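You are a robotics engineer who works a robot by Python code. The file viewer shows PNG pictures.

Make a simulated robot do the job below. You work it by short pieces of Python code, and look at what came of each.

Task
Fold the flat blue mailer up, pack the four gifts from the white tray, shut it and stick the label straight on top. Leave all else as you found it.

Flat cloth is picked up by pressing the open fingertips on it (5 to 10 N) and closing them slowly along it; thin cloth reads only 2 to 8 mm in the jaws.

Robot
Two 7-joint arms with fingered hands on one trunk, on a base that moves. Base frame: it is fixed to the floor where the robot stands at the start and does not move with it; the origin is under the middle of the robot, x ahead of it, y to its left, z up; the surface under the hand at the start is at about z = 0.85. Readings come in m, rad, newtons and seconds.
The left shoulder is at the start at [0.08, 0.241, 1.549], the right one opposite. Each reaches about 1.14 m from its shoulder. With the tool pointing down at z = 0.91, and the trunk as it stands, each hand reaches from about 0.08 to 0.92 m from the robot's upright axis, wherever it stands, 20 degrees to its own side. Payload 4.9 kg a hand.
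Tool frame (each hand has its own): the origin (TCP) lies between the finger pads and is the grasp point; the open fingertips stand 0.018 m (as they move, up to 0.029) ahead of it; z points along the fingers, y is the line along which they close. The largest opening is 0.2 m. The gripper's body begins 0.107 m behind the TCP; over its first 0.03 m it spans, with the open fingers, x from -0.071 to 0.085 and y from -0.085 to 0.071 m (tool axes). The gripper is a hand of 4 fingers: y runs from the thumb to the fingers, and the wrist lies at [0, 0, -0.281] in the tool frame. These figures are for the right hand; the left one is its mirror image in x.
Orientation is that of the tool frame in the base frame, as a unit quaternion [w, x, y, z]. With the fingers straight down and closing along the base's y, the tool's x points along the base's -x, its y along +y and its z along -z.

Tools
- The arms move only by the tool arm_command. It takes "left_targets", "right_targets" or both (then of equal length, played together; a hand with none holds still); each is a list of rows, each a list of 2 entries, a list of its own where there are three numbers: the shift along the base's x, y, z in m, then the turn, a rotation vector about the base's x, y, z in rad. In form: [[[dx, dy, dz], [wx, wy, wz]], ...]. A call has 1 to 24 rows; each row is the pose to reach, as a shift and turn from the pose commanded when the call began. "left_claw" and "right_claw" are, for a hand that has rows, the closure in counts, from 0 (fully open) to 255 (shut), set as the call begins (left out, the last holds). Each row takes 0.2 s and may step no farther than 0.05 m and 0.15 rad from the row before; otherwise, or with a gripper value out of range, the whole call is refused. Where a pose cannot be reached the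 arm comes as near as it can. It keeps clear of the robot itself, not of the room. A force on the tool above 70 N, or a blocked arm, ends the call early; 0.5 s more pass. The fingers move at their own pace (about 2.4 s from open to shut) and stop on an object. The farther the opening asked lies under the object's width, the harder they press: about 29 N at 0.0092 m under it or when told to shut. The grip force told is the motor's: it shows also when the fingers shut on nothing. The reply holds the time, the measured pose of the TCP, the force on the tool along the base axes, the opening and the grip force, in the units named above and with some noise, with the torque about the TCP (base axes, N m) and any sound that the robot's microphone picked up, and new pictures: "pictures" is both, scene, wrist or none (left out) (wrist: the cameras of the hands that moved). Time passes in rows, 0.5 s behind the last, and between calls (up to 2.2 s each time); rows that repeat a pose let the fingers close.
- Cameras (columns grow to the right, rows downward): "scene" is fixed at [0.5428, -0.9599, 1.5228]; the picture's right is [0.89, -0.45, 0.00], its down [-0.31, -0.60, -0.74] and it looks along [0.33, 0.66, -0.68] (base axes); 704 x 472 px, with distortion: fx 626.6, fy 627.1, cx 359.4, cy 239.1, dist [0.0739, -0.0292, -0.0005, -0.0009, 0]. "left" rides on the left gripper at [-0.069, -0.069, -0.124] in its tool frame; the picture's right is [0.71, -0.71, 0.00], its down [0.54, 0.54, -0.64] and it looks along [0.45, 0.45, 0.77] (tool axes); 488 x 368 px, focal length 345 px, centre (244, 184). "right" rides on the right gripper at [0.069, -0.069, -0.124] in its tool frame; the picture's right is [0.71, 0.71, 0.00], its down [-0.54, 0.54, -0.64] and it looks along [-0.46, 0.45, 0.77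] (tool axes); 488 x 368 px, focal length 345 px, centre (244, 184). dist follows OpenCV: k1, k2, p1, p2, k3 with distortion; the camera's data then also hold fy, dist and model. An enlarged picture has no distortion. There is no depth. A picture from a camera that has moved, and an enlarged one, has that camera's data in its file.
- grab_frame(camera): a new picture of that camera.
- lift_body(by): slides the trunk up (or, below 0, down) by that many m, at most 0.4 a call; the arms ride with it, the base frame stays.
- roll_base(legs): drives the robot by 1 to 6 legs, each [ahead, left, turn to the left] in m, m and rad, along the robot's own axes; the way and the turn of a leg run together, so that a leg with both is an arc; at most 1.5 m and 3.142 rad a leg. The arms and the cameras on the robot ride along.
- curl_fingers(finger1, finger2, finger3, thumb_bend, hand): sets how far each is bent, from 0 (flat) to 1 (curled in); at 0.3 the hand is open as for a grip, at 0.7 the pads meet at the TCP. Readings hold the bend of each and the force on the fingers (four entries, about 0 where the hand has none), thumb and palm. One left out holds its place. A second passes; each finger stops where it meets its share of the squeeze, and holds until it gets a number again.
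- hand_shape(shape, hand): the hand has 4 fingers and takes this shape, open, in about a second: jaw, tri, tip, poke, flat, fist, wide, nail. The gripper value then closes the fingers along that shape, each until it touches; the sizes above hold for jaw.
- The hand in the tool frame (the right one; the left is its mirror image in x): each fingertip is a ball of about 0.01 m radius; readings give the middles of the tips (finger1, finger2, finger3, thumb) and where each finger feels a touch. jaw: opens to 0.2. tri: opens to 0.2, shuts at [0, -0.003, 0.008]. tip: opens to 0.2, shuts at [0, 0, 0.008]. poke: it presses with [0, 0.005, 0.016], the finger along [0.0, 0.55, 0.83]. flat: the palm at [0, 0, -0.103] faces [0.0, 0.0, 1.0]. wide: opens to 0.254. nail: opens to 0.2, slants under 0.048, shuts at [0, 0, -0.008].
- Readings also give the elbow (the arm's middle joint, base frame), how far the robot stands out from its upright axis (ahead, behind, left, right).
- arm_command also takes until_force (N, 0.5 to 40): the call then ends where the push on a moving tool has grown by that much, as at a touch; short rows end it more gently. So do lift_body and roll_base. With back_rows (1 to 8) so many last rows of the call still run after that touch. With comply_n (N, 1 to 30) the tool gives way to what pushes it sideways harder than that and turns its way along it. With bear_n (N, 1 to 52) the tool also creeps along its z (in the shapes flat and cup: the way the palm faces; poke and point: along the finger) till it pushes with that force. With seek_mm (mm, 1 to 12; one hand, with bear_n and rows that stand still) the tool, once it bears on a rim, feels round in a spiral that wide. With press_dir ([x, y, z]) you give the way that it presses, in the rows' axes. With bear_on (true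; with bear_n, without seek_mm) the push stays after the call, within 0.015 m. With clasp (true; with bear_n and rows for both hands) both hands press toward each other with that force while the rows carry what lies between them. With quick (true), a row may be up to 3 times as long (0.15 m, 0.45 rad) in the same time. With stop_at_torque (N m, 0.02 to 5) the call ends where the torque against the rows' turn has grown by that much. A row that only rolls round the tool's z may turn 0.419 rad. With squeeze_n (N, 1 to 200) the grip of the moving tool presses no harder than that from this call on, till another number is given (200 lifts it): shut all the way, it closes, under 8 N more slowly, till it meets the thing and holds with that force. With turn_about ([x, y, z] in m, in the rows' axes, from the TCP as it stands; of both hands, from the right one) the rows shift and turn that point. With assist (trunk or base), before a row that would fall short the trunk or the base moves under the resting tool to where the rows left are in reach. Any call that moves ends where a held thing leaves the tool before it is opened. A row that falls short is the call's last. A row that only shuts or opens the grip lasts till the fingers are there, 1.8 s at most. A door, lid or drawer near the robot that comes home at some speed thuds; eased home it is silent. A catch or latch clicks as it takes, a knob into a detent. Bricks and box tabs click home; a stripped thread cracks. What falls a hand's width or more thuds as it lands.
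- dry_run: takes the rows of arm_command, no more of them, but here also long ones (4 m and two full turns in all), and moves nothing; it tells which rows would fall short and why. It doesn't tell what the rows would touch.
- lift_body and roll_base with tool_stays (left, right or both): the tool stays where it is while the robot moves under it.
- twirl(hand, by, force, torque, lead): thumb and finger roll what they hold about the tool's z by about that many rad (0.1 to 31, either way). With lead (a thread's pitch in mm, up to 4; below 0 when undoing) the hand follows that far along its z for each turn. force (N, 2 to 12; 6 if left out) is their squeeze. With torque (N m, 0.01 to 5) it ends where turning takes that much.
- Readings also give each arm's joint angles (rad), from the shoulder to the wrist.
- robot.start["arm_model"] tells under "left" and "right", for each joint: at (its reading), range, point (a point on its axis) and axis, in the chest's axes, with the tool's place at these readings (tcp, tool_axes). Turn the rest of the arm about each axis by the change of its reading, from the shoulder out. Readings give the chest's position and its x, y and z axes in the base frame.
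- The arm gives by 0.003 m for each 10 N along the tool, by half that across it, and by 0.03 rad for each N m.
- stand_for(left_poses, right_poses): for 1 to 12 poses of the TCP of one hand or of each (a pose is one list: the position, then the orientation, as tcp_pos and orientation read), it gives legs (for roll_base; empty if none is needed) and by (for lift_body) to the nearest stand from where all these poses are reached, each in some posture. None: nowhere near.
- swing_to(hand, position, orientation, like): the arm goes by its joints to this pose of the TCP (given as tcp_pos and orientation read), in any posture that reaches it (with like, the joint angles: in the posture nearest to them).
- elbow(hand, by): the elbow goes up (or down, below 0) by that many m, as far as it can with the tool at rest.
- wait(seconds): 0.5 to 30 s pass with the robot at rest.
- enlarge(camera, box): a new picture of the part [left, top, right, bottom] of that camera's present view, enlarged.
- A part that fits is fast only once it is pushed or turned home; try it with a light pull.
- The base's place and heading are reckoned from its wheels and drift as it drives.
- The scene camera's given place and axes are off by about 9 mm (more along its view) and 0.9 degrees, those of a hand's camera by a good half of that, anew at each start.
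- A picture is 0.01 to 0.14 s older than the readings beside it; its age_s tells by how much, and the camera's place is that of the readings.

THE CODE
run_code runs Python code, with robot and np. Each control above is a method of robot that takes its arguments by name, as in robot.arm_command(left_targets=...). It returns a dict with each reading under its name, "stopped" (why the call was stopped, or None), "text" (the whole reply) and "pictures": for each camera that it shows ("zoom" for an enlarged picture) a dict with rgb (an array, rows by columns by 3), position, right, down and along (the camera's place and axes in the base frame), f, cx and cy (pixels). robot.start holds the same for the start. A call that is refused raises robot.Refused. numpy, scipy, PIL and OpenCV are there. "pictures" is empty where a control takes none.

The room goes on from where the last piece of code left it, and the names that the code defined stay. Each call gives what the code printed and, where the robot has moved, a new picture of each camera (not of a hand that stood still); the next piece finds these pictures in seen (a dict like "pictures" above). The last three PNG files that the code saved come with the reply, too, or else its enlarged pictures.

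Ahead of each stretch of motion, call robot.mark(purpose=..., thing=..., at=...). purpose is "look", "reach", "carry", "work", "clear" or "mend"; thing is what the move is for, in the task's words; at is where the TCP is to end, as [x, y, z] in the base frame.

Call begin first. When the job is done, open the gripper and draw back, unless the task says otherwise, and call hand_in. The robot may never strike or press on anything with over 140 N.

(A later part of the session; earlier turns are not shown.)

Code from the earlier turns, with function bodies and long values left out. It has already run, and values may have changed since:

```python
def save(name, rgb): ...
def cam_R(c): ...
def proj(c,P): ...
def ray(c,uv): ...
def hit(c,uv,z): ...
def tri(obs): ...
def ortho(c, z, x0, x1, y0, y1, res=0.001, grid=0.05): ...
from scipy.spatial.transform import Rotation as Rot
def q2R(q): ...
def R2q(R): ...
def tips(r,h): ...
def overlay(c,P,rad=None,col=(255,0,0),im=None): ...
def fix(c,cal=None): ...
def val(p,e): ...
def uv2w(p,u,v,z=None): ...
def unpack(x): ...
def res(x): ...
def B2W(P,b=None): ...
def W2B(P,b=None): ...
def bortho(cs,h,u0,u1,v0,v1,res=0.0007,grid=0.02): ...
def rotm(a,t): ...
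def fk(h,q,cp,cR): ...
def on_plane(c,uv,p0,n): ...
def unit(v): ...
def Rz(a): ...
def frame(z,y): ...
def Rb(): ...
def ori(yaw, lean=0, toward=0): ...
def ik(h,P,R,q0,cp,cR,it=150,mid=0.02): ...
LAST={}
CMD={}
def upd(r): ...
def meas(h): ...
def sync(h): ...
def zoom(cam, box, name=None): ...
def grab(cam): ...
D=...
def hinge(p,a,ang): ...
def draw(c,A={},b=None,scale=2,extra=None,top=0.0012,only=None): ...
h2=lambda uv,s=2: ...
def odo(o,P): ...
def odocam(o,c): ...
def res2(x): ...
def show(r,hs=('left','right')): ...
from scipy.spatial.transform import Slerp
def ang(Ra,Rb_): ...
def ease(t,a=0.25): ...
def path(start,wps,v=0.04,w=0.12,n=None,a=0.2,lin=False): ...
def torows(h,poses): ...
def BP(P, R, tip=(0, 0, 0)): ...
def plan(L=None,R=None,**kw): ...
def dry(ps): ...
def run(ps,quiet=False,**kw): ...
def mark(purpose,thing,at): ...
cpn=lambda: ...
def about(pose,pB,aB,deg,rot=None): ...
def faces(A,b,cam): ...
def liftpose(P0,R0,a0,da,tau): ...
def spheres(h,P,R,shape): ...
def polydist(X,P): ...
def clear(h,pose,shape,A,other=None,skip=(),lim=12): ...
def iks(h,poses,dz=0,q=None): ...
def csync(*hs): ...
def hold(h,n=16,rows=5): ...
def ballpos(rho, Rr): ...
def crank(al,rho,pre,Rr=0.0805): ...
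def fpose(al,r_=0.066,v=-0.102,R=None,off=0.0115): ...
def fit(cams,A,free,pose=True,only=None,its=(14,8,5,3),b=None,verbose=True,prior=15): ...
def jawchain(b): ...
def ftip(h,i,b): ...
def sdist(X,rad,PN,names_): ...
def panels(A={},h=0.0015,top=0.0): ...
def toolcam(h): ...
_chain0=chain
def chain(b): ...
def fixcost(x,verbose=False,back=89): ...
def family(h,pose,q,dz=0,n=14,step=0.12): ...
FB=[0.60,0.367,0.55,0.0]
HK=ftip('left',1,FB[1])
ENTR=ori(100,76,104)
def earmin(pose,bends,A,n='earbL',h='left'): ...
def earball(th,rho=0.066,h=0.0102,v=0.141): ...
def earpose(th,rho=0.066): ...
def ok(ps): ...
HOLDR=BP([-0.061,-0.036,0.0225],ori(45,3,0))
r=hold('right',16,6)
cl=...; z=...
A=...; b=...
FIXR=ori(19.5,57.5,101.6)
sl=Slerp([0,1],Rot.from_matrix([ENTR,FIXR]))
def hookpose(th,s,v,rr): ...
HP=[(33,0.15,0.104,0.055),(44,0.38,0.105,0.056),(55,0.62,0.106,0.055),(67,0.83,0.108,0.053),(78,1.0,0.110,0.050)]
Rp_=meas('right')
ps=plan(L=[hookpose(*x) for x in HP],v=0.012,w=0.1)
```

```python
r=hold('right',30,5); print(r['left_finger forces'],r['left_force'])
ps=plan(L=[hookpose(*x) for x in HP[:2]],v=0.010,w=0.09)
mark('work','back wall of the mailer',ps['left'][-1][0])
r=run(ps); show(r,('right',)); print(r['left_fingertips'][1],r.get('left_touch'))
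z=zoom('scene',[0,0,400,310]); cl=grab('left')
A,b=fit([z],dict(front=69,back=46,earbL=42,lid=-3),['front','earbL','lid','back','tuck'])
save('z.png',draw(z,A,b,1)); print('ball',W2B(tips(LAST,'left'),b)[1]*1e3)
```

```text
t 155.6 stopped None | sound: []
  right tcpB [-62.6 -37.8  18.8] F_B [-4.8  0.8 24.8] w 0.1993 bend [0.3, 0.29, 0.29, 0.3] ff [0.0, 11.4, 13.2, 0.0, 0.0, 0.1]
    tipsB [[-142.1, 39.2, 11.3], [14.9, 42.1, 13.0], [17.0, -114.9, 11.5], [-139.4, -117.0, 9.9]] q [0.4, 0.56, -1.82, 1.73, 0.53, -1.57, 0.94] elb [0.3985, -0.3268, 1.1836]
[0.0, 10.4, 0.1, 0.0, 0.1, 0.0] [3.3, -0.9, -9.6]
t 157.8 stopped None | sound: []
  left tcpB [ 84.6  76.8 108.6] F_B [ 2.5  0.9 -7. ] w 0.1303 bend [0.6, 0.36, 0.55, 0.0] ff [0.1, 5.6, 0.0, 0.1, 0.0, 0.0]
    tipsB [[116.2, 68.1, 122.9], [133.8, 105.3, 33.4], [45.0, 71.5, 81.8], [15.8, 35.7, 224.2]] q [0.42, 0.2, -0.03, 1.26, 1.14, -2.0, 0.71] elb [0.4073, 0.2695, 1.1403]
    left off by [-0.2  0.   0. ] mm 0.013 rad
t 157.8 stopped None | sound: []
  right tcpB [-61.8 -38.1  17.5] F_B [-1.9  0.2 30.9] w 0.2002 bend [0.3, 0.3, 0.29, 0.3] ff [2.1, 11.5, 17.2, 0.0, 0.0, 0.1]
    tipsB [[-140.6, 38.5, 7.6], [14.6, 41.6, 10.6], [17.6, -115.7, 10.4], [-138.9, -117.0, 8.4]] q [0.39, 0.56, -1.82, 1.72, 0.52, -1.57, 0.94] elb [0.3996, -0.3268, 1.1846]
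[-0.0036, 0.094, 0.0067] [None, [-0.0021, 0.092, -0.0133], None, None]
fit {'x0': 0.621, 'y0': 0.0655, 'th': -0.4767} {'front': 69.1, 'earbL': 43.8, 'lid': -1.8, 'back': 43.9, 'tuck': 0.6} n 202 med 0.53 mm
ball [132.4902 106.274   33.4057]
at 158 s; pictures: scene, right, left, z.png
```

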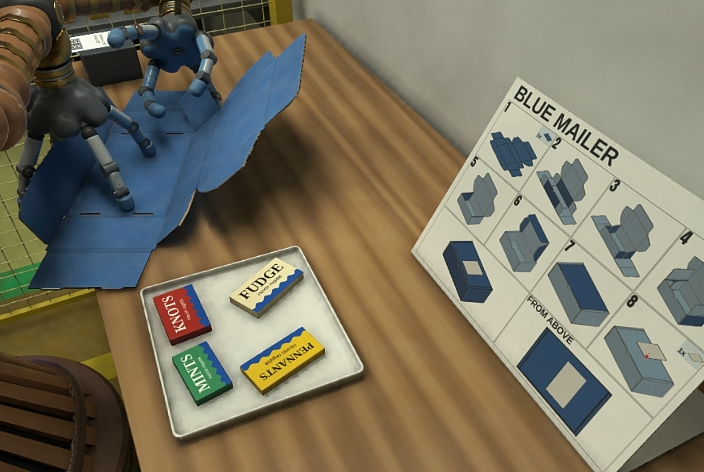

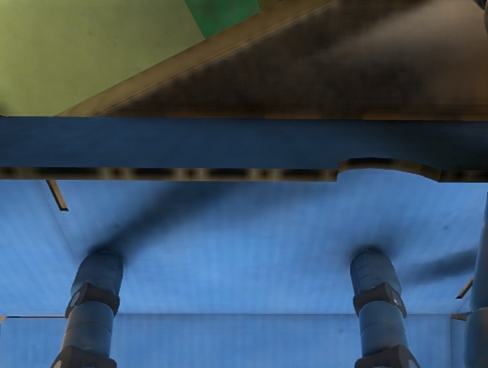

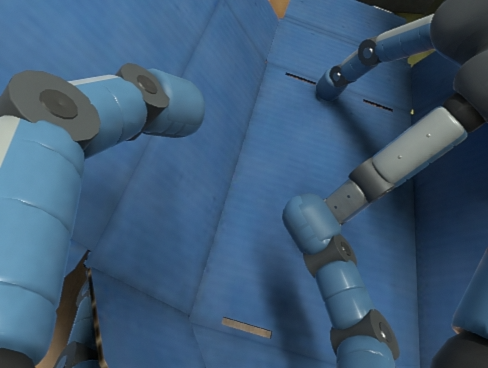

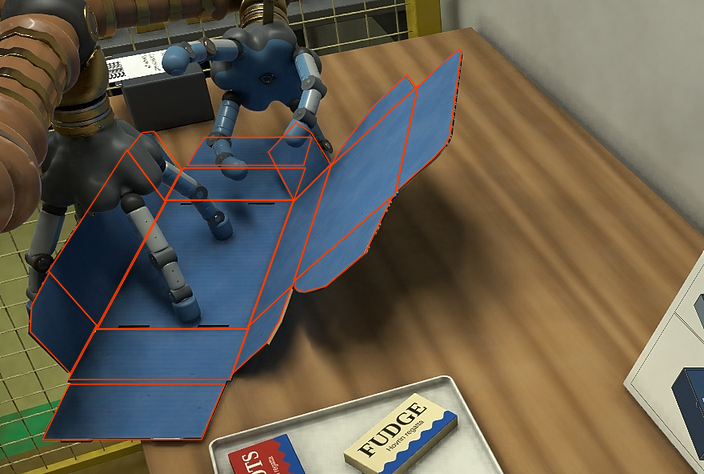

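```python
BX=dict(b)
HP2=[(55,0.62,0.106,0.055),(67,0.83,0.108,0.053),(79,1.0,0.109,0.048)]
Rp_=meas('right')
for x in HP2:
    pz=hookpose(*x); print(x,clear('left',pz,FB,{'front':69,'back':x[0],'lid':-2,'earbL':43},other=('right',Rp_,'jaw'),lim=12))
ps=plan(L=[hookpose(*x) for x in HP2],v=0.010,w=0.09)
if ok(ps):
    mark('work','back wall of the mailer',ps['left'][-1][0])
    r=run(ps); show(r,('right',)); print(r['left_fingertips'],r.get('left_touch'))
    z=zoom('scene',[0,0,400,310]); cl=grab('left')
    A,b=fit([z],dict(front=69,back=79,earbL=42,lid=-1),['front','earbL','lid','back','tuck'])
    save('z.png',draw(z,A,b,1)); print('tips',W2B(tips(LAST,'left'),b)*1e3)
```

```text
(55, 0.62, 0.106, 0.055) ['f2.2-back -7', 'f2.1-lid 8', 'f2.1-earbL -8', 'f2.1-dustL 9', 'hands f4.2-body 10']
(67, 0.83, 0.108, 0.053) ['f2.2-back -7', 'f2.1-lid 8', 'f2.1-earbL -7', 'f2.1-dustL 6', 'hands f4.2-body 16']
(79, 1.0, 0.109, 0.048) ['f3.2-base 5', 'f4.2-front 1', 'f2.2-back -5', 'f2.1-lid 9', 'f2.1-earbL -5', 'f2.1-dustL 6', 'f3.1-outL 4', 'f3.1-table 7', 'hands f4.2-f1.0 11']
13 rows: ok
t 160.9 stopped None | sound: []
  left tcpB [12.9 90.8 63.9] F_B [5.1 1.  0.9] w 0.1303 bend [0.6, 0.37, 0.55, 0.0] ff [0.0, 4.9, 0.1, 0.1, 0.0, 0.0]
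    tipsB [[23.1, 67.1, 88.7], [102.3, 107.7, 49.6], [3.2, 106.9, 20.0], [-123.0, 62.3, 86.0]] q [0.5, 0.04, -0.03, 1.48, 0.92, -2.0, -0.22] elb [0.3405, 0.2563, 1.1244]
    left off by [0.4 0.5 2.4] mm 0.006 rad
t 160.9 stopped None | sound: []
  right tcpB [-62.6 -37.9  17.5] F_B [-2.6  1.1 29. ] w 0.2002 bend [0.3, 0.3, 0.3, 0.3] ff [1.0, 12.3, 16.7, 0.1, 0.0, 0.0]
    tipsB [[-141.6, 38.4, 8.5], [13.6, 40.9, 10.2], [16.5, -114.8, 10.1], [-139.3, -117.2, 8.3]] q [0.39, 0.56, -1.82, 1.72, 0.52, -1.57, 0.94] elb [0.3955, -0.3278, 1.1841]
[[-0.0349, 0.0006, 0.008], [-0.0008, 0.0916, 0.0091], [0.047, -0.0001, 0.0087], [-0.0004, -0.1401, -0.0117]] [None, [0.0002, 0.088, -0.0076], None, None]
fit {'x0': 0.6215, 'y0': 0.0665, 'th': -0.4749} {'front': 68.6, 'earbL': 42.4, 'lid': -4.7, 'back': 80.1, 'tuck': -4.9} n 96 med 0.57 mm
tips [[  23.2336   65.8371   88.6987]
 [ 102.4472  106.3237   49.5701]
 [   3.3707  105.6836   19.9505]
 [-122.8737   61.3525   85.981 ]]
at 161 s; pictures: scene, left, z.png
```

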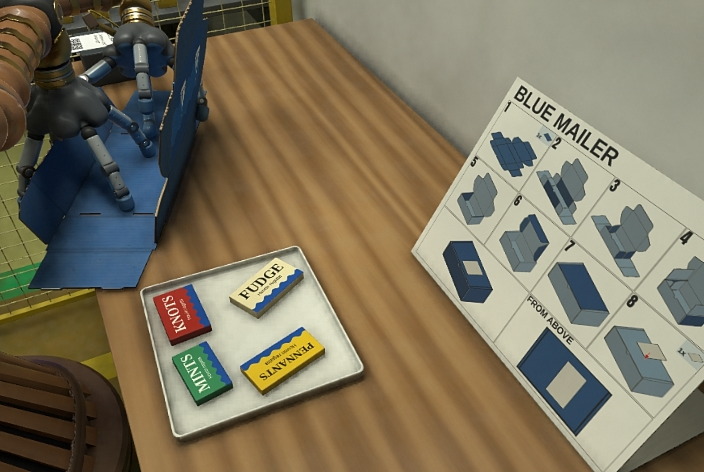

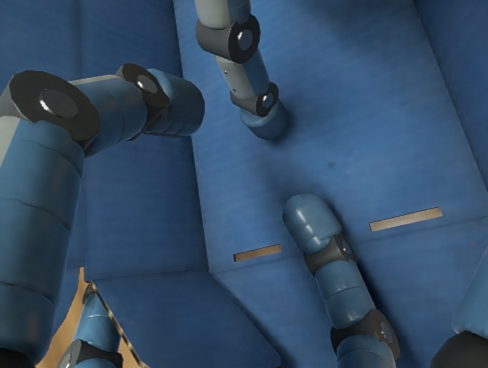

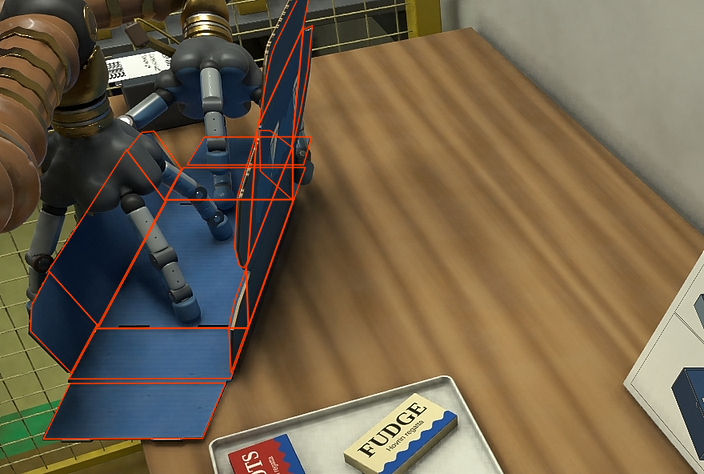

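```python
BX=dict(b); P0,R0=CMD['left']
tgt=(P0+Rb()@np.array([0.0005,-0.002,-0.006]),R0)
ps={'left':path(CMD['left'],[tgt],n=2)}
if ok(ps):
    mark('work','base of the mailer',tgt[0]-[0,0,0.004])
    r=upd(robot.arm_command(left_targets=torows('left',ps['left']+[tgt]*8),bear_n=20,bear_on=True,press_dir=[0,0,-1])); show(r); print(r['left_fingertips'],r.get('left_touch'),r.get('left_mean force'))
    z=zoom('scene',[0,0,400,310]); cl=grab('left')
    A,b=fit([z],dict(front=69,back=80,earbL=42,lid=-2),['front','earbL','lid','back','tuck'])
    save('z.png',draw(z,A,b,1))
```

```text
2 rows: ok
t 163.2 stopped None | sound: []
  left tcpB [13.2 88.3 55. ] F_B [ 2.2  2.1 18.3] w 0.1304 bend [0.6, 0.36, 0.58, 0.0] ff [0.0, 4.9, 19.0, 0.1, 0.0, 0.0]
    tipsB [[23.5, 63.9, 79.1], [105.7, 107.1, 42.9], [3.9, 102.9, 18.2], [-122.6, 59.7, 77.3]] q [0.5, 0.04, -0.03, 1.48, 0.89, -1.98, -0.23] elb [0.3405, 0.2563, 1.1244]
  right tcpB [-62.6 -39.2  17.3] F_B [-2.7 -0.2 29.6] w 0.1997 bend [0.3, 0.3, 0.3, 0.3] ff [1.5, 12.2, 16.4, 0.0, 0.0, 0.0]
    tipsB [[-141.5, 37.2, 8.2], [13.7, 39.5, 9.8], [16.3, -116.2, 10.0], [-139.5, -118.3, 8.2]] q [0.39, 0.56, -1.81, 1.72, 0.52, -1.57, 0.94] elb [0.3969, -0.3261, 1.1887]
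[[-0.0349, 0.0006, 0.008], [-0.0026, 0.0949, 0.0068], [0.04, -0.0009, 0.0073], [-0.0004, -0.1401, -0.0117]] [None, [-0.0024, 0.0905, -0.0069], [0.0678, 0.0013, -0.0055], None] [2.74, 0.59, 17.36]
fit {'x0': 0.6215, 'y0': 0.0662, 'th': -0.4752} {'front': 68.5, 'earbL': 42.0, 'lid': 2.1, 'back': 74.7, 'tuck': 14.2} n 91 med 0.43 mm
at 163 s; pictures: scene, left, z.png
```

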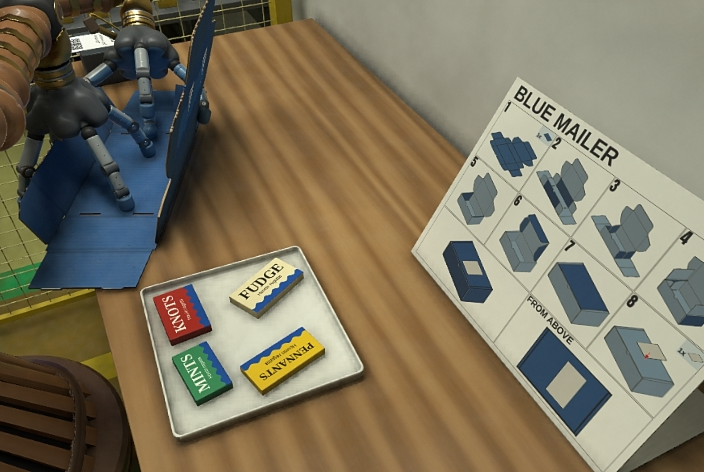

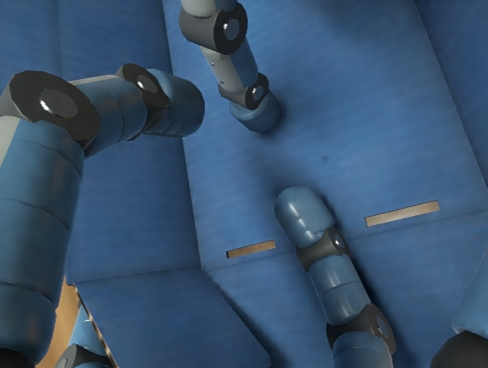

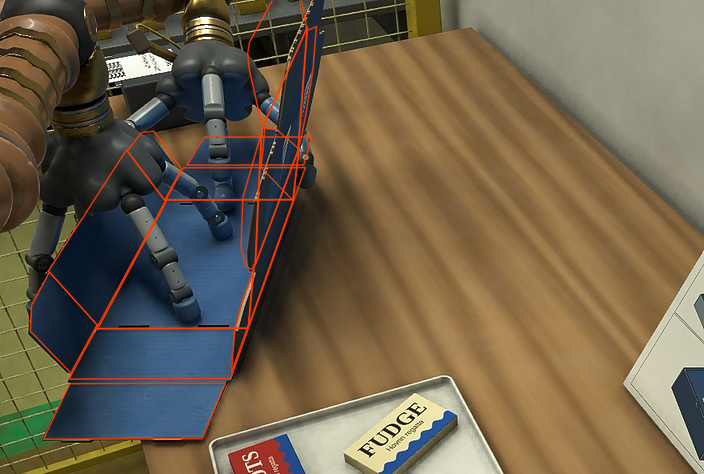

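```python
BX=dict(b); Pm,Rm=meas('left'); print('touch3',W2B(Pm+Rm@np.array(LAST['left_touch'][2]))*1e3,'touch2',W2B(Pm+Rm@np.array(LAST['left_touch'][1]))*1e3)
print(Rb().T@Rm)
FBn=[0.6,0.36,0.575,0.0]
for dv,du,dl,dt in [(0,0,0,0),(-10,0,0,0),(-20,0,0,0),(-20,2,0,-3),(-30,3,0,-4),(-20,0,-4,0),(-20,2,-4,-4),(-20,2,-8,-4)]:
    Rn=Rb()@ori(19.5,57.5+dl,101.6+dt); t3=W2B(Pm+Rm@ftip('left',2,0.575))+np.array([du,dv,0])/1e3
    pz=BP(t3,Rb().T@Rn,ftip('left',2,0.575))
    X,rad,N=spheres('left',*pz,FBn); Xb=W2B(X); low=[(n,(Xb[i]*1e3).round().tolist()) for i,n in enumerate(N) if n.startswith('f3')][-5::4]
    print((dv,du,dl,dt),clear('left',pz,FBn,{'front':69,'back':79,'lid':-1,'earbL':43},other=('right',meas('right'),'jaw'),lim=10),low,'hook',(W2B(pz[0]+pz[1]@ftip('left',1,0.36))*1e3).round(),'thumb',(W2B(pz[0]+pz[1]@ftip('left',3,0.0))*1e3).round())
zoom('scene',[90,0,230,150],'z.png')
```

```text
touch3 [ -2.9764 128.5912   2.3524] touch2 [ 99.0394 117.4548  50.8849]
[[-0.2414  0.9563  0.165 ]
 [ 0.519   0.2709 -0.8107]
 [-0.82   -0.11   -0.5617]]
(0, 0, 0, 0) ['f3.1-base 1', 'f4.2-front -5', 'f2.1-back -3', 'f2.1-earbL -3', 'f3.1-outL 1', 'f3.1-table 4', 'hands f4.2-f1.1 11'] [('f3.1', [-4.0, 132.0, 16.0]), ('f3.2', [4.0, 104.0, 17.0])] hook [105. 109.  40.] thumb [-124.   59.   77.]
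(-10, 0, 0, 0) ['f3.1-base 1', 'f4.2-front -5', 'f2.1-back -6', 'f2.1-lid 9', 'f2.1-earbL -7', 'f2.1-dustL 5', 'f3.1-outL 2', 'f3.1-table 4', 'hands f4.2-f1.0 2'] [('f3.1', [-4.0, 122.0, 16.0]), ('f3.2', [4.0, 94.0, 17.0])] hook [105.  99.  40.] thumb [-124.   49.   77.]
(-20, 0, 0, 0) ['f3.1-base 1', 'f4.2-front -5', 'f2.1-back -9', 'f2.1-lid 4', 'f2.1-earbL -10', 'f2.0-dustL 1', 'f3.1-outL 2', 'f3.1-table 4', 'hands f4.2-f1.0 -8'] [('f3.1', [-4.0, 112.0, 16.0]), ('f3.2', [4.0, 84.0, 17.0])] hook [105.  89.  40.] thumb [-124.   39.   77.]
(-20, 2, 0, -3) ['f3.1-base 1', 'f4.2-front -2', 'f2.1-back -6', 'f2.1-lid 7', 'f2.1-earbL -6', 'f2.0-dustL 2', 'f3.1-outL 2', 'f3.1-table 4', 'hands f4.2-f1.0 -2'] [('f3.1', [-1.0, 113.0, 16.0]), ('f3.2', [6.0, 84.0, 17.0])] hook [108.  87.  36.] thumb [-120.   42.   82.]
(-30, 3, 0, -4) ['f3.1-base 1', 'f4.2-front -1', 'f2.1-back -6', 'f2.1-lid 3', 'f2.0-earbL -8', 'f2.0-dustL -2', 'f3.1-outL 3', 'f3.1-table 4', 'hands f4.2-f1.0 -6'] [('f3.1', [0.0, 103.0, 16.0]), ('f3.2', [7.0, 74.0, 17.0])] hook [109.  76.  34.] thumb [-118.   33.   84.]
(-20, 0, -4, 0) ['f3.1-base 3', 'f4.2-front -6', 'f2.1-back -11', 'f2.1-lid 0', 'f2.1-earbL -11', 'f2.0-dustL -4', 'f3.1-outL 6', 'f3.1-table 6', 'hands f4.2-f1.0 -10'] [('f3.1', [-4.0, 112.0, 18.0]), ('f3.2', [4.0, 84.0, 17.0])] hook [105.  87.  39.] thumb [-123.   35.   75.]
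(-20, 2, -4, -4) ['f3.1-base 3', 'f4.2-front -2', 'f2.1-back -5', 'f2.1-lid 4', 'f2.1-earbL -4', 'f2.0-dustL -1', 'f3.1-outL 6', 'f3.1-table 6', 'hands f4.2-f1.0 -4'] [('f3.1', [-1.0, 113.0, 18.0]), ('f3.2', [6.0, 84.0, 17.0])] hook [109.  85.  33.] thumb [-119.   39.   83.]
(-20, 2, -8, -4) ['f3.2-base 4', 'f4.2-front -4', 'f2.1-back -6', 'f2.1-lid 0', 'f2.1-earbL -6', 'f2.0-dustL -5', 'f3.1-outL 9', 'f3.2-table 7', 'hands f4.2-f1.0 -7'] [('f3.1', [-1.0, 112.0, 20.0]), ('f3.2', [6.0, 84.0, 17.0])] hook [109.  84.  32.] thumb [-118.   34.   81.]
at 163 s; pictures: z.png
```

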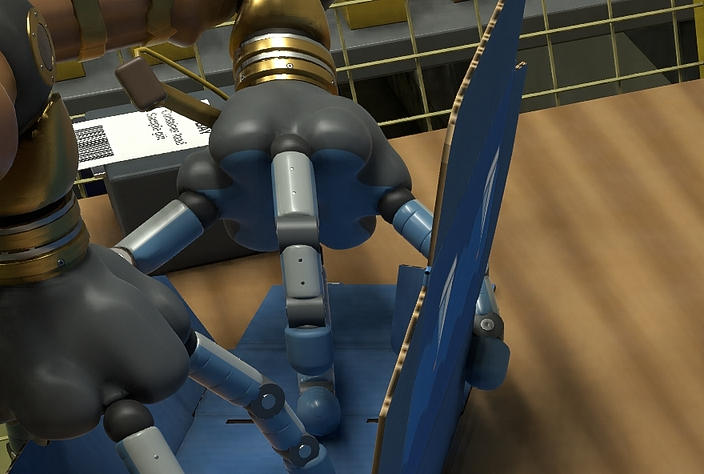

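```python
from scipy.optimize import brentq
def wallang(pz,bends,wall,fing,extra={},rs=0.0):
    X,rad,N=spheres('left',*pz,bends); Xb=W2B(X); k=np.array([n.startswith(fing) for n in N])
    # first wall angle (coming from upright+) at which the finger touches
    for a in np.arange(110,50,-0.5):
        P=panels({wall:a})[wall]
        if (polydist(Xb[k],P)-0.00125-(rad[k]-rs)).min()<0: return a
t3=W2B(Pm+Rm@ftip('left',2,0.575))+np.array([0.001,-0.013,0])
FX2=BP(t3,ori(19.5,57.5,99.6),ftip('left',2,0.575))
print('now: back',wallang((Pm,Rm),FBn,'back','f2'),'front',wallang((Pm,Rm),FBn,'front','f4'))
for tb in (0,0.1,0.15,0.2,0.25,0.3,0.33):
    bn=[0.6,0.36,0.575,tb]; print('thumb',tb,(W2B(FX2[0]+FX2[1]@ftip('left',3,tb))*1e3).round(),'front',wallang(FX2,bn,'front','f4'),clear('left',FX2,bn,{},other=('right',meas('right'),'jaw'),lim=-99))
for hb in (0.35,0.36,0.37,0.38,0.39,0.40,0.41):
    bn=[0.6,hb,0.575,0]; a=wallang(FX2,bn,'back','f2'); print('hook',hb,(W2B(FX2[0]+FX2[1]@ftip('left',1,hb))*1e3).round(),'back',a,[x for x in clear('left',FX2,bn,{'back':a-3,'earbL':43},lim=15) if 'lid' in x or 'dust' in x])
```

```text
now: back 83.5 front 82.0
thumb 0 [-121.   48.   81.] front 80.5 ['hands f4.2-f1.0 2']
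thumb 0.1 [-111.   45.   75.] front 86.5 ['hands f4.2-f1.0 5']
thumb 0.15 [-106.   44.   73.] front 88.5 ['hands f4.2-f1.0 9']
thumb 0.2 [-100.   43.   71.] front 90.5 ['hands f1.2-f2.1 11']
thumb 0.25 [-94.  42.  69.] front 92.5 ['hands f1.2-f2.1 11']
thumb 0.3 [-89.  42.  67.] front 94.5 ['hands f1.2-f2.1 11']
thumb 0.33 [-82.  44.  66.] front 100.5 ['hands f1.2-f2.1 11']
hook 0.35 [109.  95.  37.] back 82.5 ['f2.1-lid 10', 'f2.1-dustL 6']
hook 0.36 [107.  94.  37.] back 84.0 ['f2.1-lid 11', 'f2.1-dustL 6']
hook 0.37 [104.  94.  38.] back 85.0 ['f2.1-lid 11', 'f2.1-dustL 6']
hook 0.38 [102.  93.  38.] back 86.5 ['f2.1-lid 11', 'f2.0-dustL 7']
hook 0.39 [100.  93.  38.] back 87.5 ['f2.1-lid 11', 'f2.0-dustL 6']
hook 0.4 [97. 92. 39.] back 89.0 ['f2.1-lid 11', 'f2.0-dustL 6']
hook 0.41 [95. 91. 39.] back 90.5 ['f2.1-lid 11', 'f2.0-dustL 5']
at 163 s; pictures: none, as the robot has not moved
```

```python
mark('work','front wall of the mailer',meas('left')[0])
r=upd(robot.curl_fingers(thumb_bend=0.14,hand='left')); show(r); print(r['left_fingertips'],r.get('left_touch'),r.get('left_still pressing with'))
z=zoom('scene',[0,0,400,310]); cr=grab('right')
A,b=fit([z],dict(front=77,back=76,earbL=42,lid=-1),['front','back'])
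save('z.png',draw(z,A,b,1)); save('r.png',draw(cr,A,b,1.5,extra=tips(r,'left')))
```

```text
t 164.3 stopped None | sound: []
  left tcpB [13.6 89.8 56.8] F_B [ 1.8  4.2 24.1] w 0.1232 bend [0.6, 0.36, 0.58, 0.2] ff [0.1, 4.4, 12.0, 0.0, 12.3, 0.1]
    tipsB [[24.2, 65.9, 81.2], [104.2, 107.2, 38.4], [5.9, 105.1, 19.9], [-114.3, 58.3, 77.8]] q [0.5, 0.06, -0.03, 1.45, 0.89, -2.0, -0.22] elb [0.3482, 0.2571, 1.1257]
  right tcpB [-63.  -38.8  17.6] F_B [-2.1 -0.1 31. ] w 0.2002 bend [0.3, 0.3, 0.3, 0.3] ff [1.2, 12.2, 17.2, 0.0, 0.0, 0.1]
    tipsB [[-141.9, 37.6, 8.4], [13.3, 39.9, 10.5], [16.0, -115.8, 10.4], [-139.8, -118.0, 8.2]] q [0.39, 0.56, -1.81, 1.72, 0.52, -1.57, 0.94] elb [0.3969, -0.3261, 1.1887]
[[-0.0349, 0.0006, 0.008], [0.0009, 0.0937, 0.0089], [0.0402, 0.0017, 0.0063], [-0.0005, -0.1333, -0.0042]] [None, [0.0009, 0.09, -0.0084], [0.0685, 0.0027, -0.0051], [0.0058, -0.1145, -0.0209]] None
fit {'x0': 0.6215, 'y0': 0.0662, 'th': -0.4742} {'front': 75.9, 'back': 75.1} n 107 med 0.66 mm
at 164 s; pictures: scene, left, z.png, r.png
```

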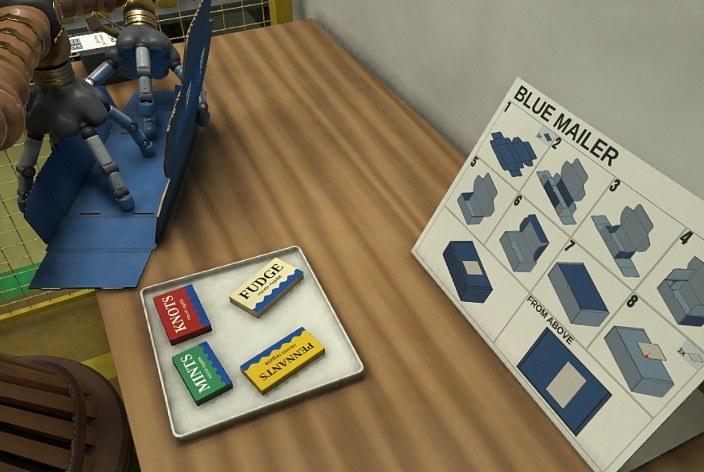

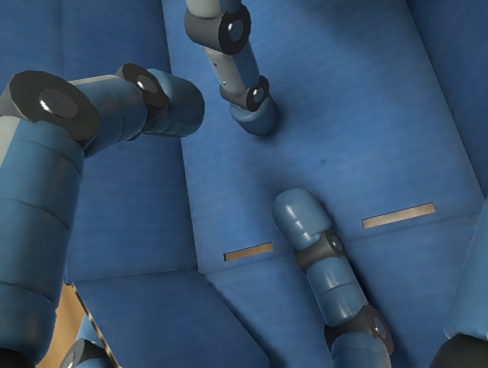

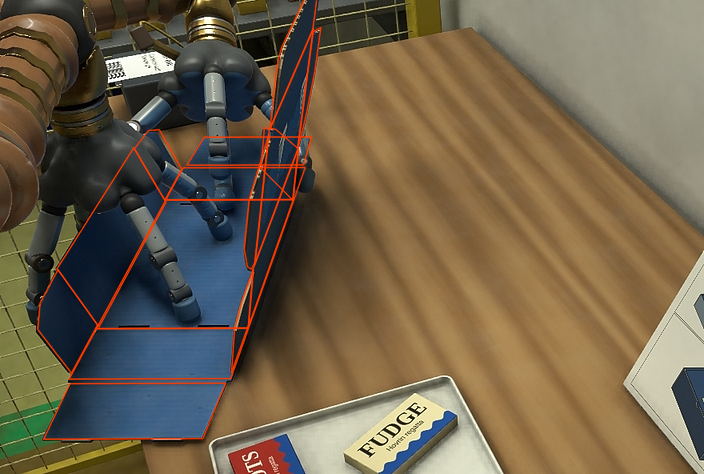

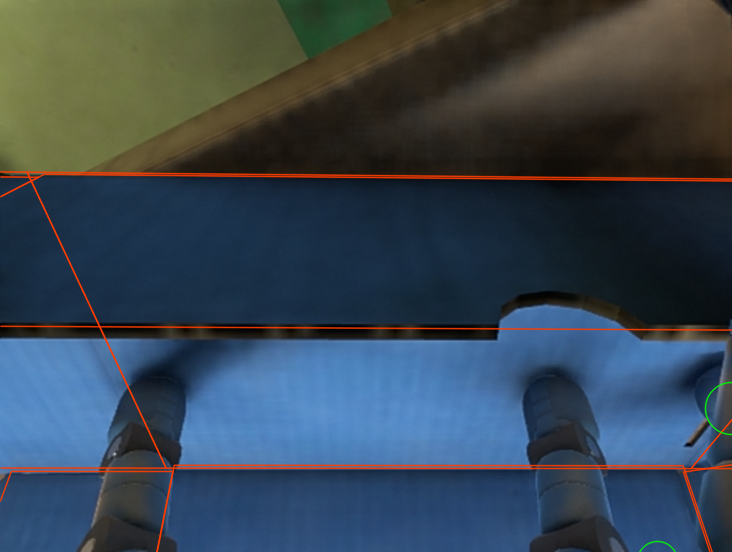

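```python
BX=dict(b); AW=dict(front=76,back=75.5,earbL=42,lid=0)
def r2b(r):
    return 0.3+(0.11-r)/0.25 if r<=0.11 else float(np.interp(r,[_chain0(x)[-1][0] for x in (0.3,0.2,0.1,0)],[0.3,0.2,0.1,0]))
print([ _chain0(x)[-1].round(3) for x in (0,0.1,0.2,0.3)])
def earpush(h,pz,bends,A,key,fing,a0):
    X,rad,N=spheres(h,*pz,bends); Xb=W2B(X); k=np.array([n.startswith(fing) for n in N])
    # smallest ear angle >= a0 that is free of the finger and has it on its outer side
    for a in np.arange(a0,170,1.0):
        P=panels({**A,key:a})[key]; dd=polydist(Xb[k],P)-0.00125-rad[k]
        if dd.min()>0: return a,dd.argmin()
LB=[0.6,0.36,0.58,0.1]
def earsim(lean,z,rf,vend):
    ef=eb=0
    seq=[(0.137,v) for v in(-235,-210,-186)]+[(r,v) for r,v in zip(np.linspace(0.137,rf,30),np.linspace(-186,-170,30))]+[(rf,v) for v in np.linspace(-170,vend,30)]
    for i,(r,v) in enumerate(seq):
        pz=BP([0.0005,v/1e3,z],ori(90,lean,270),(0,0,0.008)); bn=[r2b(r)]*4
        ef,i1=earpush('right',pz,bn,AW,'earfR','f1',ef); eb,i2=earpush('right',pz,bn,AW,'earbR','f3',eb)
        if i<3 or i%6==2 or i==len(seq)-1: print('  r %.0f v %.0f'%(r*1e3,v),ef,eb,i1,[x for x in clear('right',pz,bn,{**AW,'earfR':ef,'earbR':eb},other=('left',meas('left'),LB),lim=12) if not(x.startswith('f1.2-earf') or x.startswith('f3.2-earb'))])
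earsim(16,0.050,0.046,-100)
```

```text
[array([ 0.141, -0.009]), array([ 0.132, -0.002]), array([0.121, 0.004]), array([0.109, 0.008])]
  r 137 v -235 0.0 0.0 9 ['hands f2.2-f1.2 155']
  r 137 v -210 0.0 0.0 7 ['hands f2.2-f1.2 131']
  r 137 v -186 0.0 0.0 7 ['hands f2.2-f1.2 107']
  r 121 v -183 0.0 0.0 7 ['f1.1-earfR 3', 'f3.1-earbR 3', 'f4.2-inR 8', 'f4.2-table 11', 'hands f2.2-f1.2 116']
  r 102 v -180 12.0 12.0 7 ['f1.1-earfR -0', 'f3.1-earbR 0', 'f4.2-inR 9', 'f4.2-table 12', 'hands f2.2-f1.2 129']
  r 84 v -177 27.0 27.0 7 ['f1.1-earfR 0', 'f3.1-earbR 1', 'hands f2.2-f1.2 144']
  r 65 v -173 45.0 44.0 11 ['hands f2.1-f1.2 155']
  r 46 v -170 59.0 58.0 11 ['hands f2.1-f1.2 161']
  r 46 v -158 69.0 69.0 11 ['hands f2.1-f1.2 149']
  r 46 v -143 84.0 84.0 11 ['hands f2.1-f1.2 135']
  r 46 v -129 102.0 102.0 11 ['hands f2.1-f1.2 121']
  r 46 v -114 118.0 119.0 11 ['hands f2.1-f1.2 108']
  r 46 v -100 136.0 136.0 6 ['f1.1-earfR 0', 'f3.1-earbR 0', 'hands f2.1-f1.2 94']
at 164 s; pictures: none, as the robot has not moved
```

```python
csync('right'); P0,R0=CMD['right']
T8=(0,0,0.008)
wps=[(P0+[0,0,0.020],R0),BP([-0.068,-0.075,0.045],ori(46,3,270),T8),BP([-0.060,-0.165,0.052],ori(56,8,270),T8),BP([-0.028,-0.226,0.053],ori(76,13,270),T8),BP([0.0005,-0.236,0.052],ori(90,16,270),T8)]
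ps=plan(R=wps,v=0.035,w=0.12)
for i,pz in enumerate(ps['right']): print(i,clear('right',pz,'jaw',AW,other=('left',meas('left'),LB),lim=12))
ok(ps)
iks('right',[wps[-1],BP([0.0005,-0.103,0.050],ori(90,16,270),T8)])
```

```text
0 ['f3.2-base -6', 'f4.0-front 10', 'f3.2-outR 4', 'f4.2-table -5', 'hands f1.0-f4.2 16']
1 ['hands f1.1-f4.2 17']
2 ['hands f2.1-f1.2 44']
3 ['hands f2.2-f1.2 75']
4 ['hands f2.2-f1.2 107']
5 ['hands f2.2-f1.2 128']
6 ['hands f2.2-f1.2 145']
7 ['hands f2.2-f1.2 161']
8 ['hands f2.2-f1.2 172']
9 ['hands f2.2-f1.2 177']
10 ['hands f2.2-f1.2 177']
11 ['f4.2-table 12', 'hands f2.2-f1.2 177']
12 rows: ok
   right dz 0 err 0.000 margin 0.19 [ 1.08  1.01 -2.37  2.13  0.62 -1.05  0.12] elbow [ 0.31 -0.57  1.31]
   right dz 0 err 0.000 margin 0.44 [ 0.81  0.8  -2.12  1.96  0.63 -1.21  0.14] elbow [ 0.38 -0.47  1.25]
at 164 s; pictures: scene
```

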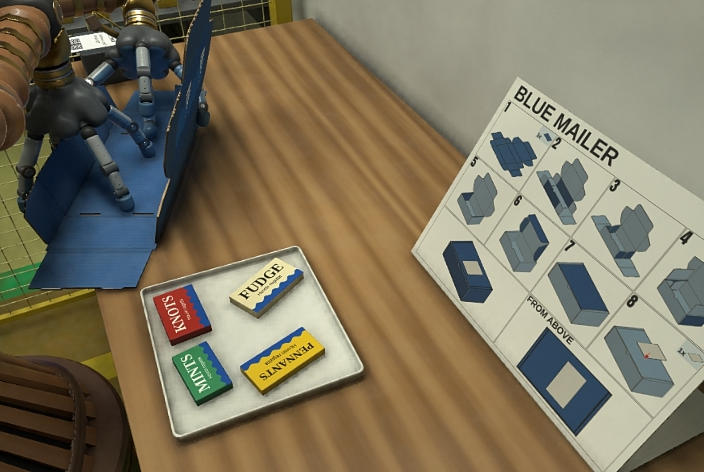

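```python
r=hold('left',24,2)
mark('reach','right ears of the mailer',wps[-1][0])
r=run(ps); 
r=upd(robot.hand_shape(shape='wide',hand='right')); show(r); print(r['right_fingertips'],r.get('left_still pressing with'))
z=zoom('scene',[0,0,400,310]); cr=grab('right')
A,b=fit([z,cr],dict(AW,earfR=0,earbR=0),['front','back','earfR','earbR'])
save('z.png',draw(z,A,b,1)); save('r.png',draw(cr,A,b,1.5,extra=tips(r,'right')))
```

```text
t 164.9 stopped None | sound: []
  left tcpB [13.8 89.8 56.9] F_B [ 2.4  3.8 22.5] w 0.1224 bend [0.6, 0.37, 0.58, 0.21] ff [0.0, 4.4, 11.9, 0.0, 11.6, 0.0]
    tipsB [[24.4, 65.9, 81.3], [103.8, 106.7, 38.2], [6.0, 105.1, 20.0], [-113.7, 58.1, 77.7]] q [0.5, 0.06, -0.04, 1.45, 0.89, -2.0, -0.22] elb [0.3468, 0.2574, 1.1247]
t 168.4 stopped None | sound: []
  right tcpB [   0.6 -239.    59.6] F_B [-0.4  0.6 -0.2] w 0.2 bend [0.3, 0.3, 0.3, 0.3] ff [0.0, 0.0, 0.1, 0.0, 0.0, 0.0]
    tipsB [[-108.4, -238.0, 57.2], [0.3, -130.6, 77.2], [110.3, -236.4, 46.2], [-0.0, -344.4, 25.7]] q [0.93, 1.12, -2.38, 2.12, 0.7, -1.0, 0.25] elb [0.3795, -0.574, 1.349]
    right off by [ 0.1 -0.8 -0.1] mm 0.064 rad
t 169.3 stopped None | sound: []
  left tcpB [14.7 90.7 57.1] F_B [ 0.5  3.9 24.2] w 0.1225 bend [0.6, 0.37, 0.58, 0.21] ff [0.1, 4.3, 12.7, 0.1, 12.3, 0.0]
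    tipsB [[25.6, 66.7, 81.4], [104.7, 107.8, 37.9], [6.4, 105.1, 18.7], [-112.5, 58.9, 78.5]] q [0.5, 0.06, -0.04, 1.46, 0.89, -2.0, -0.21] elb [0.3486, 0.2578, 1.1265]
  right tcpB [   1.2 -238.5   59.2] F_B [-0.5 -0.1  0.4] w 0.252 bend [0.11, 0.11, 0.11, 0.0] ff [0.0, 0.0, 0.1, 0.0, 0.0, 0.0]
    tipsB [[-135.3, -241.5, 73.4], [1.1, -106.8, 99.0], [139.3, -239.6, 62.0], [1.4, -374.4, 38.1]] q [0.93, 1.12, -2.38, 2.12, 0.71, -1.0, 0.24] elb [0.3796, -0.5729, 1.3448]
[[0.137, 0.0002, -0.0078], [0.0007, 0.1374, -0.0076], [-0.1378, -0.0002, -0.0098], [0.0001, -0.137, -0.0115]] 24
fit {'x0': 0.6193, 'y0': 0.062, 'th': -0.4703} {'front': 76.7, 'back': 73.3, 'earfR': 2.3, 'earbR': 0.7} n 136 med 0.77 mm
at 169 s; pictures: scene, right, z.png, r.png
```

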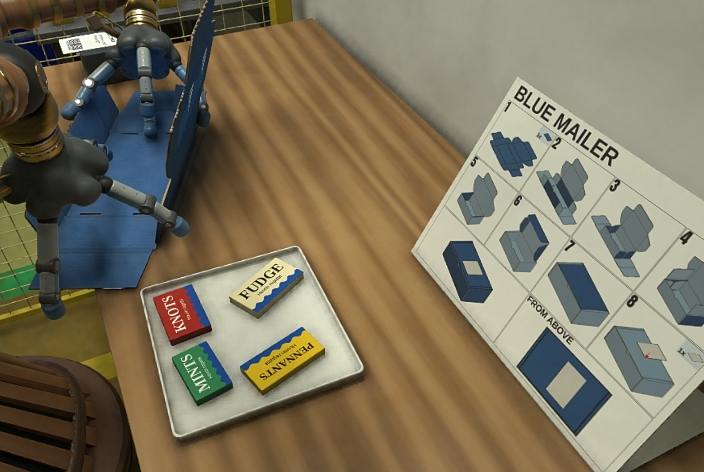

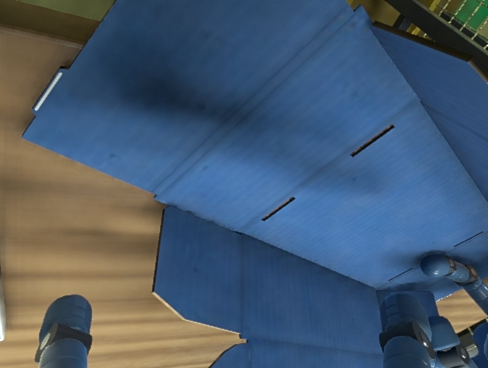

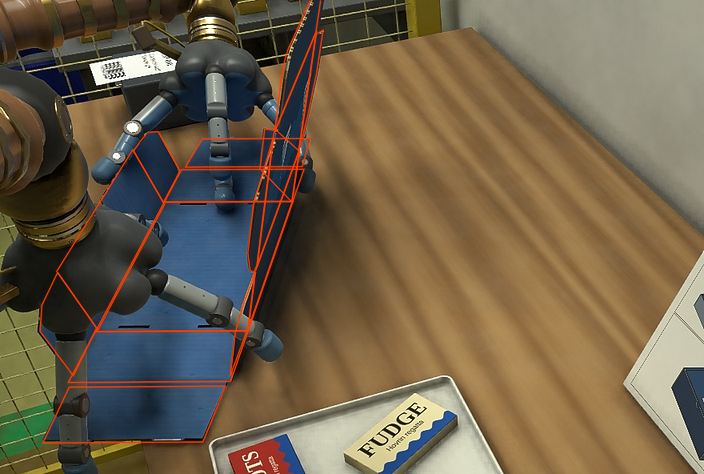

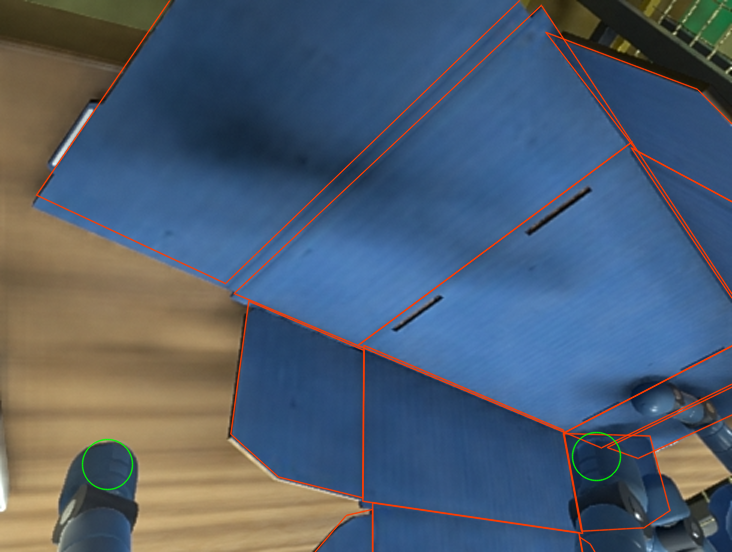

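```python
def csync(*hs):
    r=robot.dry_run(**{h+'_targets':[[[0,0,0],[0,0,0]]] for h in hs})
    for h in hs:
        k=[k for k in r if k.startswith(h+' fingertips')][0]; X=np.array(r[k]); T=np.array(LAST[h+'_fingertips'])
        if np.ptp(T[:,:2],axis=0).min()>0.06:
            R=Rot.align_vectors(X-X.mean(0),T-T.mean(0))[0].as_matrix()
        else: R=CMD[h][1]
        CMD[h]=((X-T@R.T).mean(0),R)
csync('right'); print('cmd vs meas',(CMD['right'][0]-meas('right')[0])*1e3,ang(CMD['right'][1],meas('right')[1]))
Ar,br=fit([cr],dict(AW,earfR=0,earbR=0),['front','back','outR'])
As,bs=fit([z],dict(AW,earfR=0,earbR=0),['front','back'])
save('r.png',draw(cr,Ar,br,2,extra=tips(r,'right')))
```

```text
cmd vs meas [-0.3694  0.2491  0.1078] 0.00942785856577202
fit {'x0': 0.6194, 'y0': 0.0624, 'th': -0.4536} {'front': 77.3, 'back': 74.7, 'outR': 0.0} n 52 med 0.37 mm
fit {'x0': 0.6176, 'y0': 0.0665, 'th': -0.4605} {'front': 80.5, 'back': 72.7} n 89 med 1.15 mm
at 169 s; pictures: scene, r.png
```

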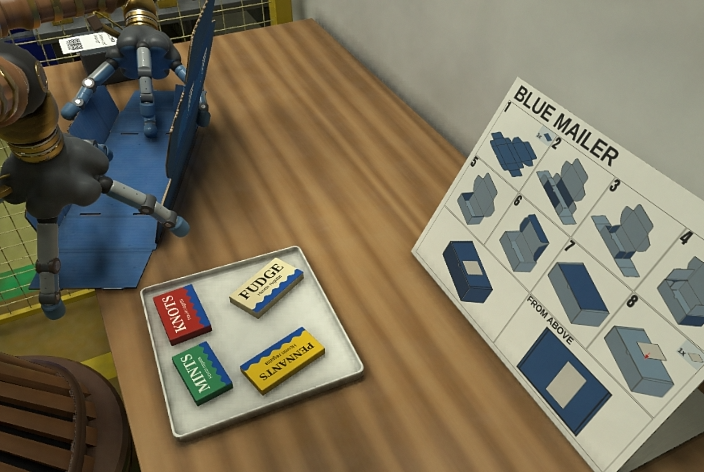

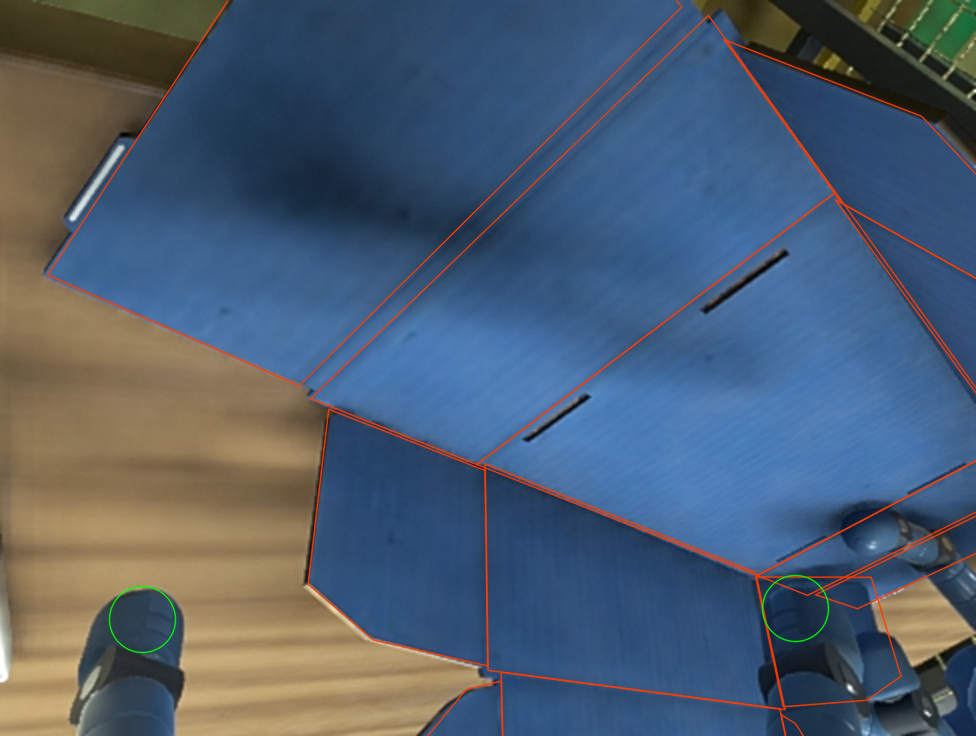

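```python
BX=dict(x0=0.620,y0=0.0636,th=-0.460); sync('right')
ER=ori(90,16,270)
e1=BP([0.001,-0.187,0.050],ER,T8); e2=BP([0.001,-0.170,0.050],ER,T8); e3=BP([0.001,-0.104,0.050],ER,T8)
mark('work','right ears of the mailer',e3[0])
ps=plan(R=[e1],v=0.018)
if ok(ps):
    r=run(ps,right_claw=25)
    p=[e1]*4+path(e1,[e2],n=7)
    r=run({'right':p},right_claw=183); show(r,('left',))
    cr=grab('right'); z=zoom('scene',[0,0,400,310],'z.png')
    Ar,br=fit([cr],dict(AW,earfR=58,earbR=58),['front','back','earfR','earbR'],pose=False)
    save('r.png',draw(cr,Ar,br,1.5,extra=tips(r,'right')))
```

```text
4 rows: ok
t 170.7 stopped None | sound: []
  right tcpB [  -0.5 -190.    57.9] F_B [ 0.9  0.3 -0.5] w 0.226 bend [0.22, 0.22, 0.22, 0.19] ff [0.0, 0.0, 0.0, 0.1, 0.1, 0.1]
    tipsB [[-122.3, -191.0, 57.2], [-1.1, -73.0, 90.6], [121.3, -189.8, 58.2], [0.2, -309.0, 25.9]] q [0.87, 1.05, -2.34, 2.09, 0.63, -1.03, 0.28] elb [0.396, -0.5491, 1.3211]
    right off by [-1.5 -0.8  0.2] mm 0.007 rad
t 178.2 stopped None | sound: []
  right tcpB [  -0.2 -171.2   58.5] F_B [-0.3 -2.6 -0.6] w 0.0712 bend [0.56, 0.56, 0.56, 0.56] ff [1.0, 0.1, 0.9, 0.0, 0.1, 0.0]
    tipsB [[-45.0, -168.9, 50.6], [-0.1, -125.2, 63.5], [43.9, -169.0, 51.1], [-0.7, -212.1, 36.5]] q [0.83, 1.04, -2.31, 2.07, 0.64, -1.04, 0.29] elb [0.4067, -0.5351, 1.3175]
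    right off by [-1.2  1.   0.8] mm 0.008 rad
t 178.2 stopped None | sound: []
  left tcpB [15.1 94.1 51.5] F_B [-2.   6.1 24.3] w 0.1327 bend [0.6, 0.35, 0.61, 0.13] ff [0.1, 4.8, 20.6, 0.0, 2.4, 0.0]
    tipsB [[25.6, 69.6, 75.4], [109.0, 112.8, 38.3], [6.1, 107.0, 20.9], [-123.7, 63.8, 74.6]] q [0.5, 0.04, -0.03, 1.48, 0.88, -1.97, -0.23] elb [0.3384, 0.2563, 1.1227]
fit {'x0': 0.62, 'y0': 0.0636, 'th': -0.46} {'front': 79.2, 'back': 72.4, 'earfR': 59.9, 'earbR': 60.8} n 25 med 1.52 mm
at 178 s; pictures: scene, right, left, z.png, r.png
```

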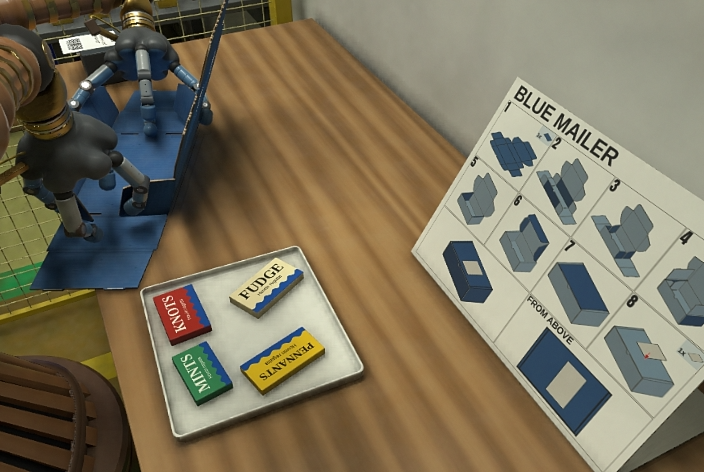

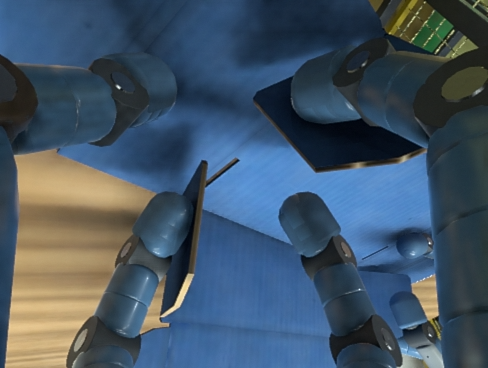

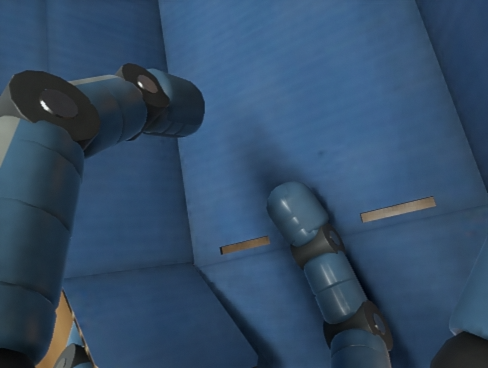

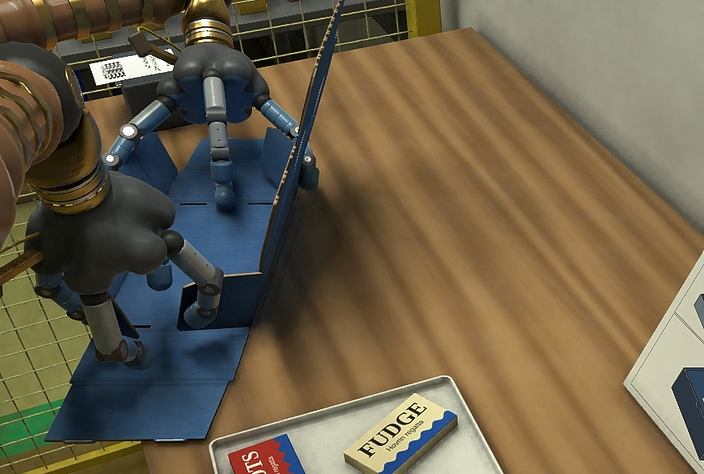

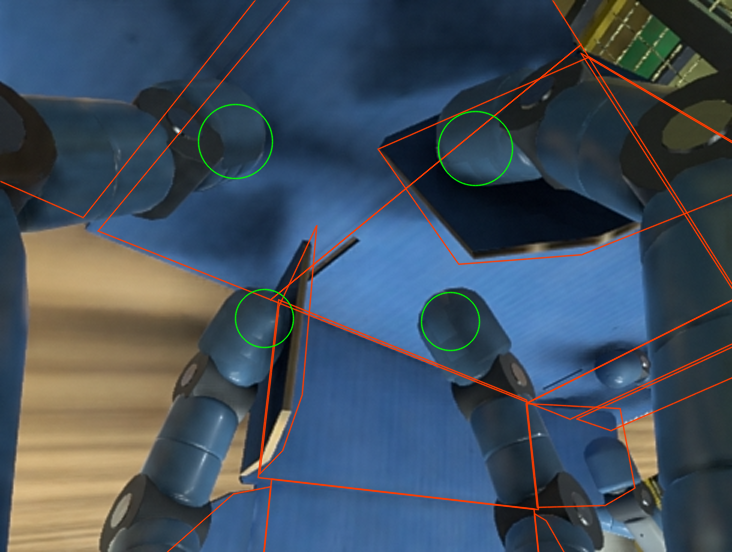

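```python
print(LAST['left_fingertips'],LAST.get('left_touch'))
As,bs=fit([z],dict(front=70,back=69,earbL=42,earfR=58,earbR=58),['front','back','earbR'],only=['outR','inR','lid','dustR','back','outL','inL','earfL','front','earbL','earbR'])
Ar,br=fit([cr],dict(front=70,back=69,earbL=42,earfR=58,earbR=58),['front','back','earfR','earbR'],pose=False)
save('z.png',draw(z,As,bs,1.5)); save('r.png',draw(cr,dict(front=68,back=69,earfR=58,earbR=58),BX,1.5,extra=tips(r,'right')))
```

```text
[[-0.0349, 0.0006, 0.008], [-0.0028, 0.0964, 0.007], [0.034, -0.0015, 0.0054], [-0.0001, -0.1436, -0.0102]] [None, [-0.0041, 0.0932, -0.0087], [0.0627, 0.0006, -0.0059], [0.004, -0.1163, -0.0304]]
fit {'x0': 0.6206, 'y0': 0.0643, 'th': -0.4651} {'front': 72.0, 'back': 69.1, 'earbR': 58.0} n 122 med 1.01 mm
fit {'x0': 0.62, 'y0': 0.0636, 'th': -0.46} {'front': 79.0, 'back': 66.6, 'earfR': 60.2, 'earbR': 62.4} n 28 med 1.50 mm
at 178 s; pictures: z.png, r.png
```

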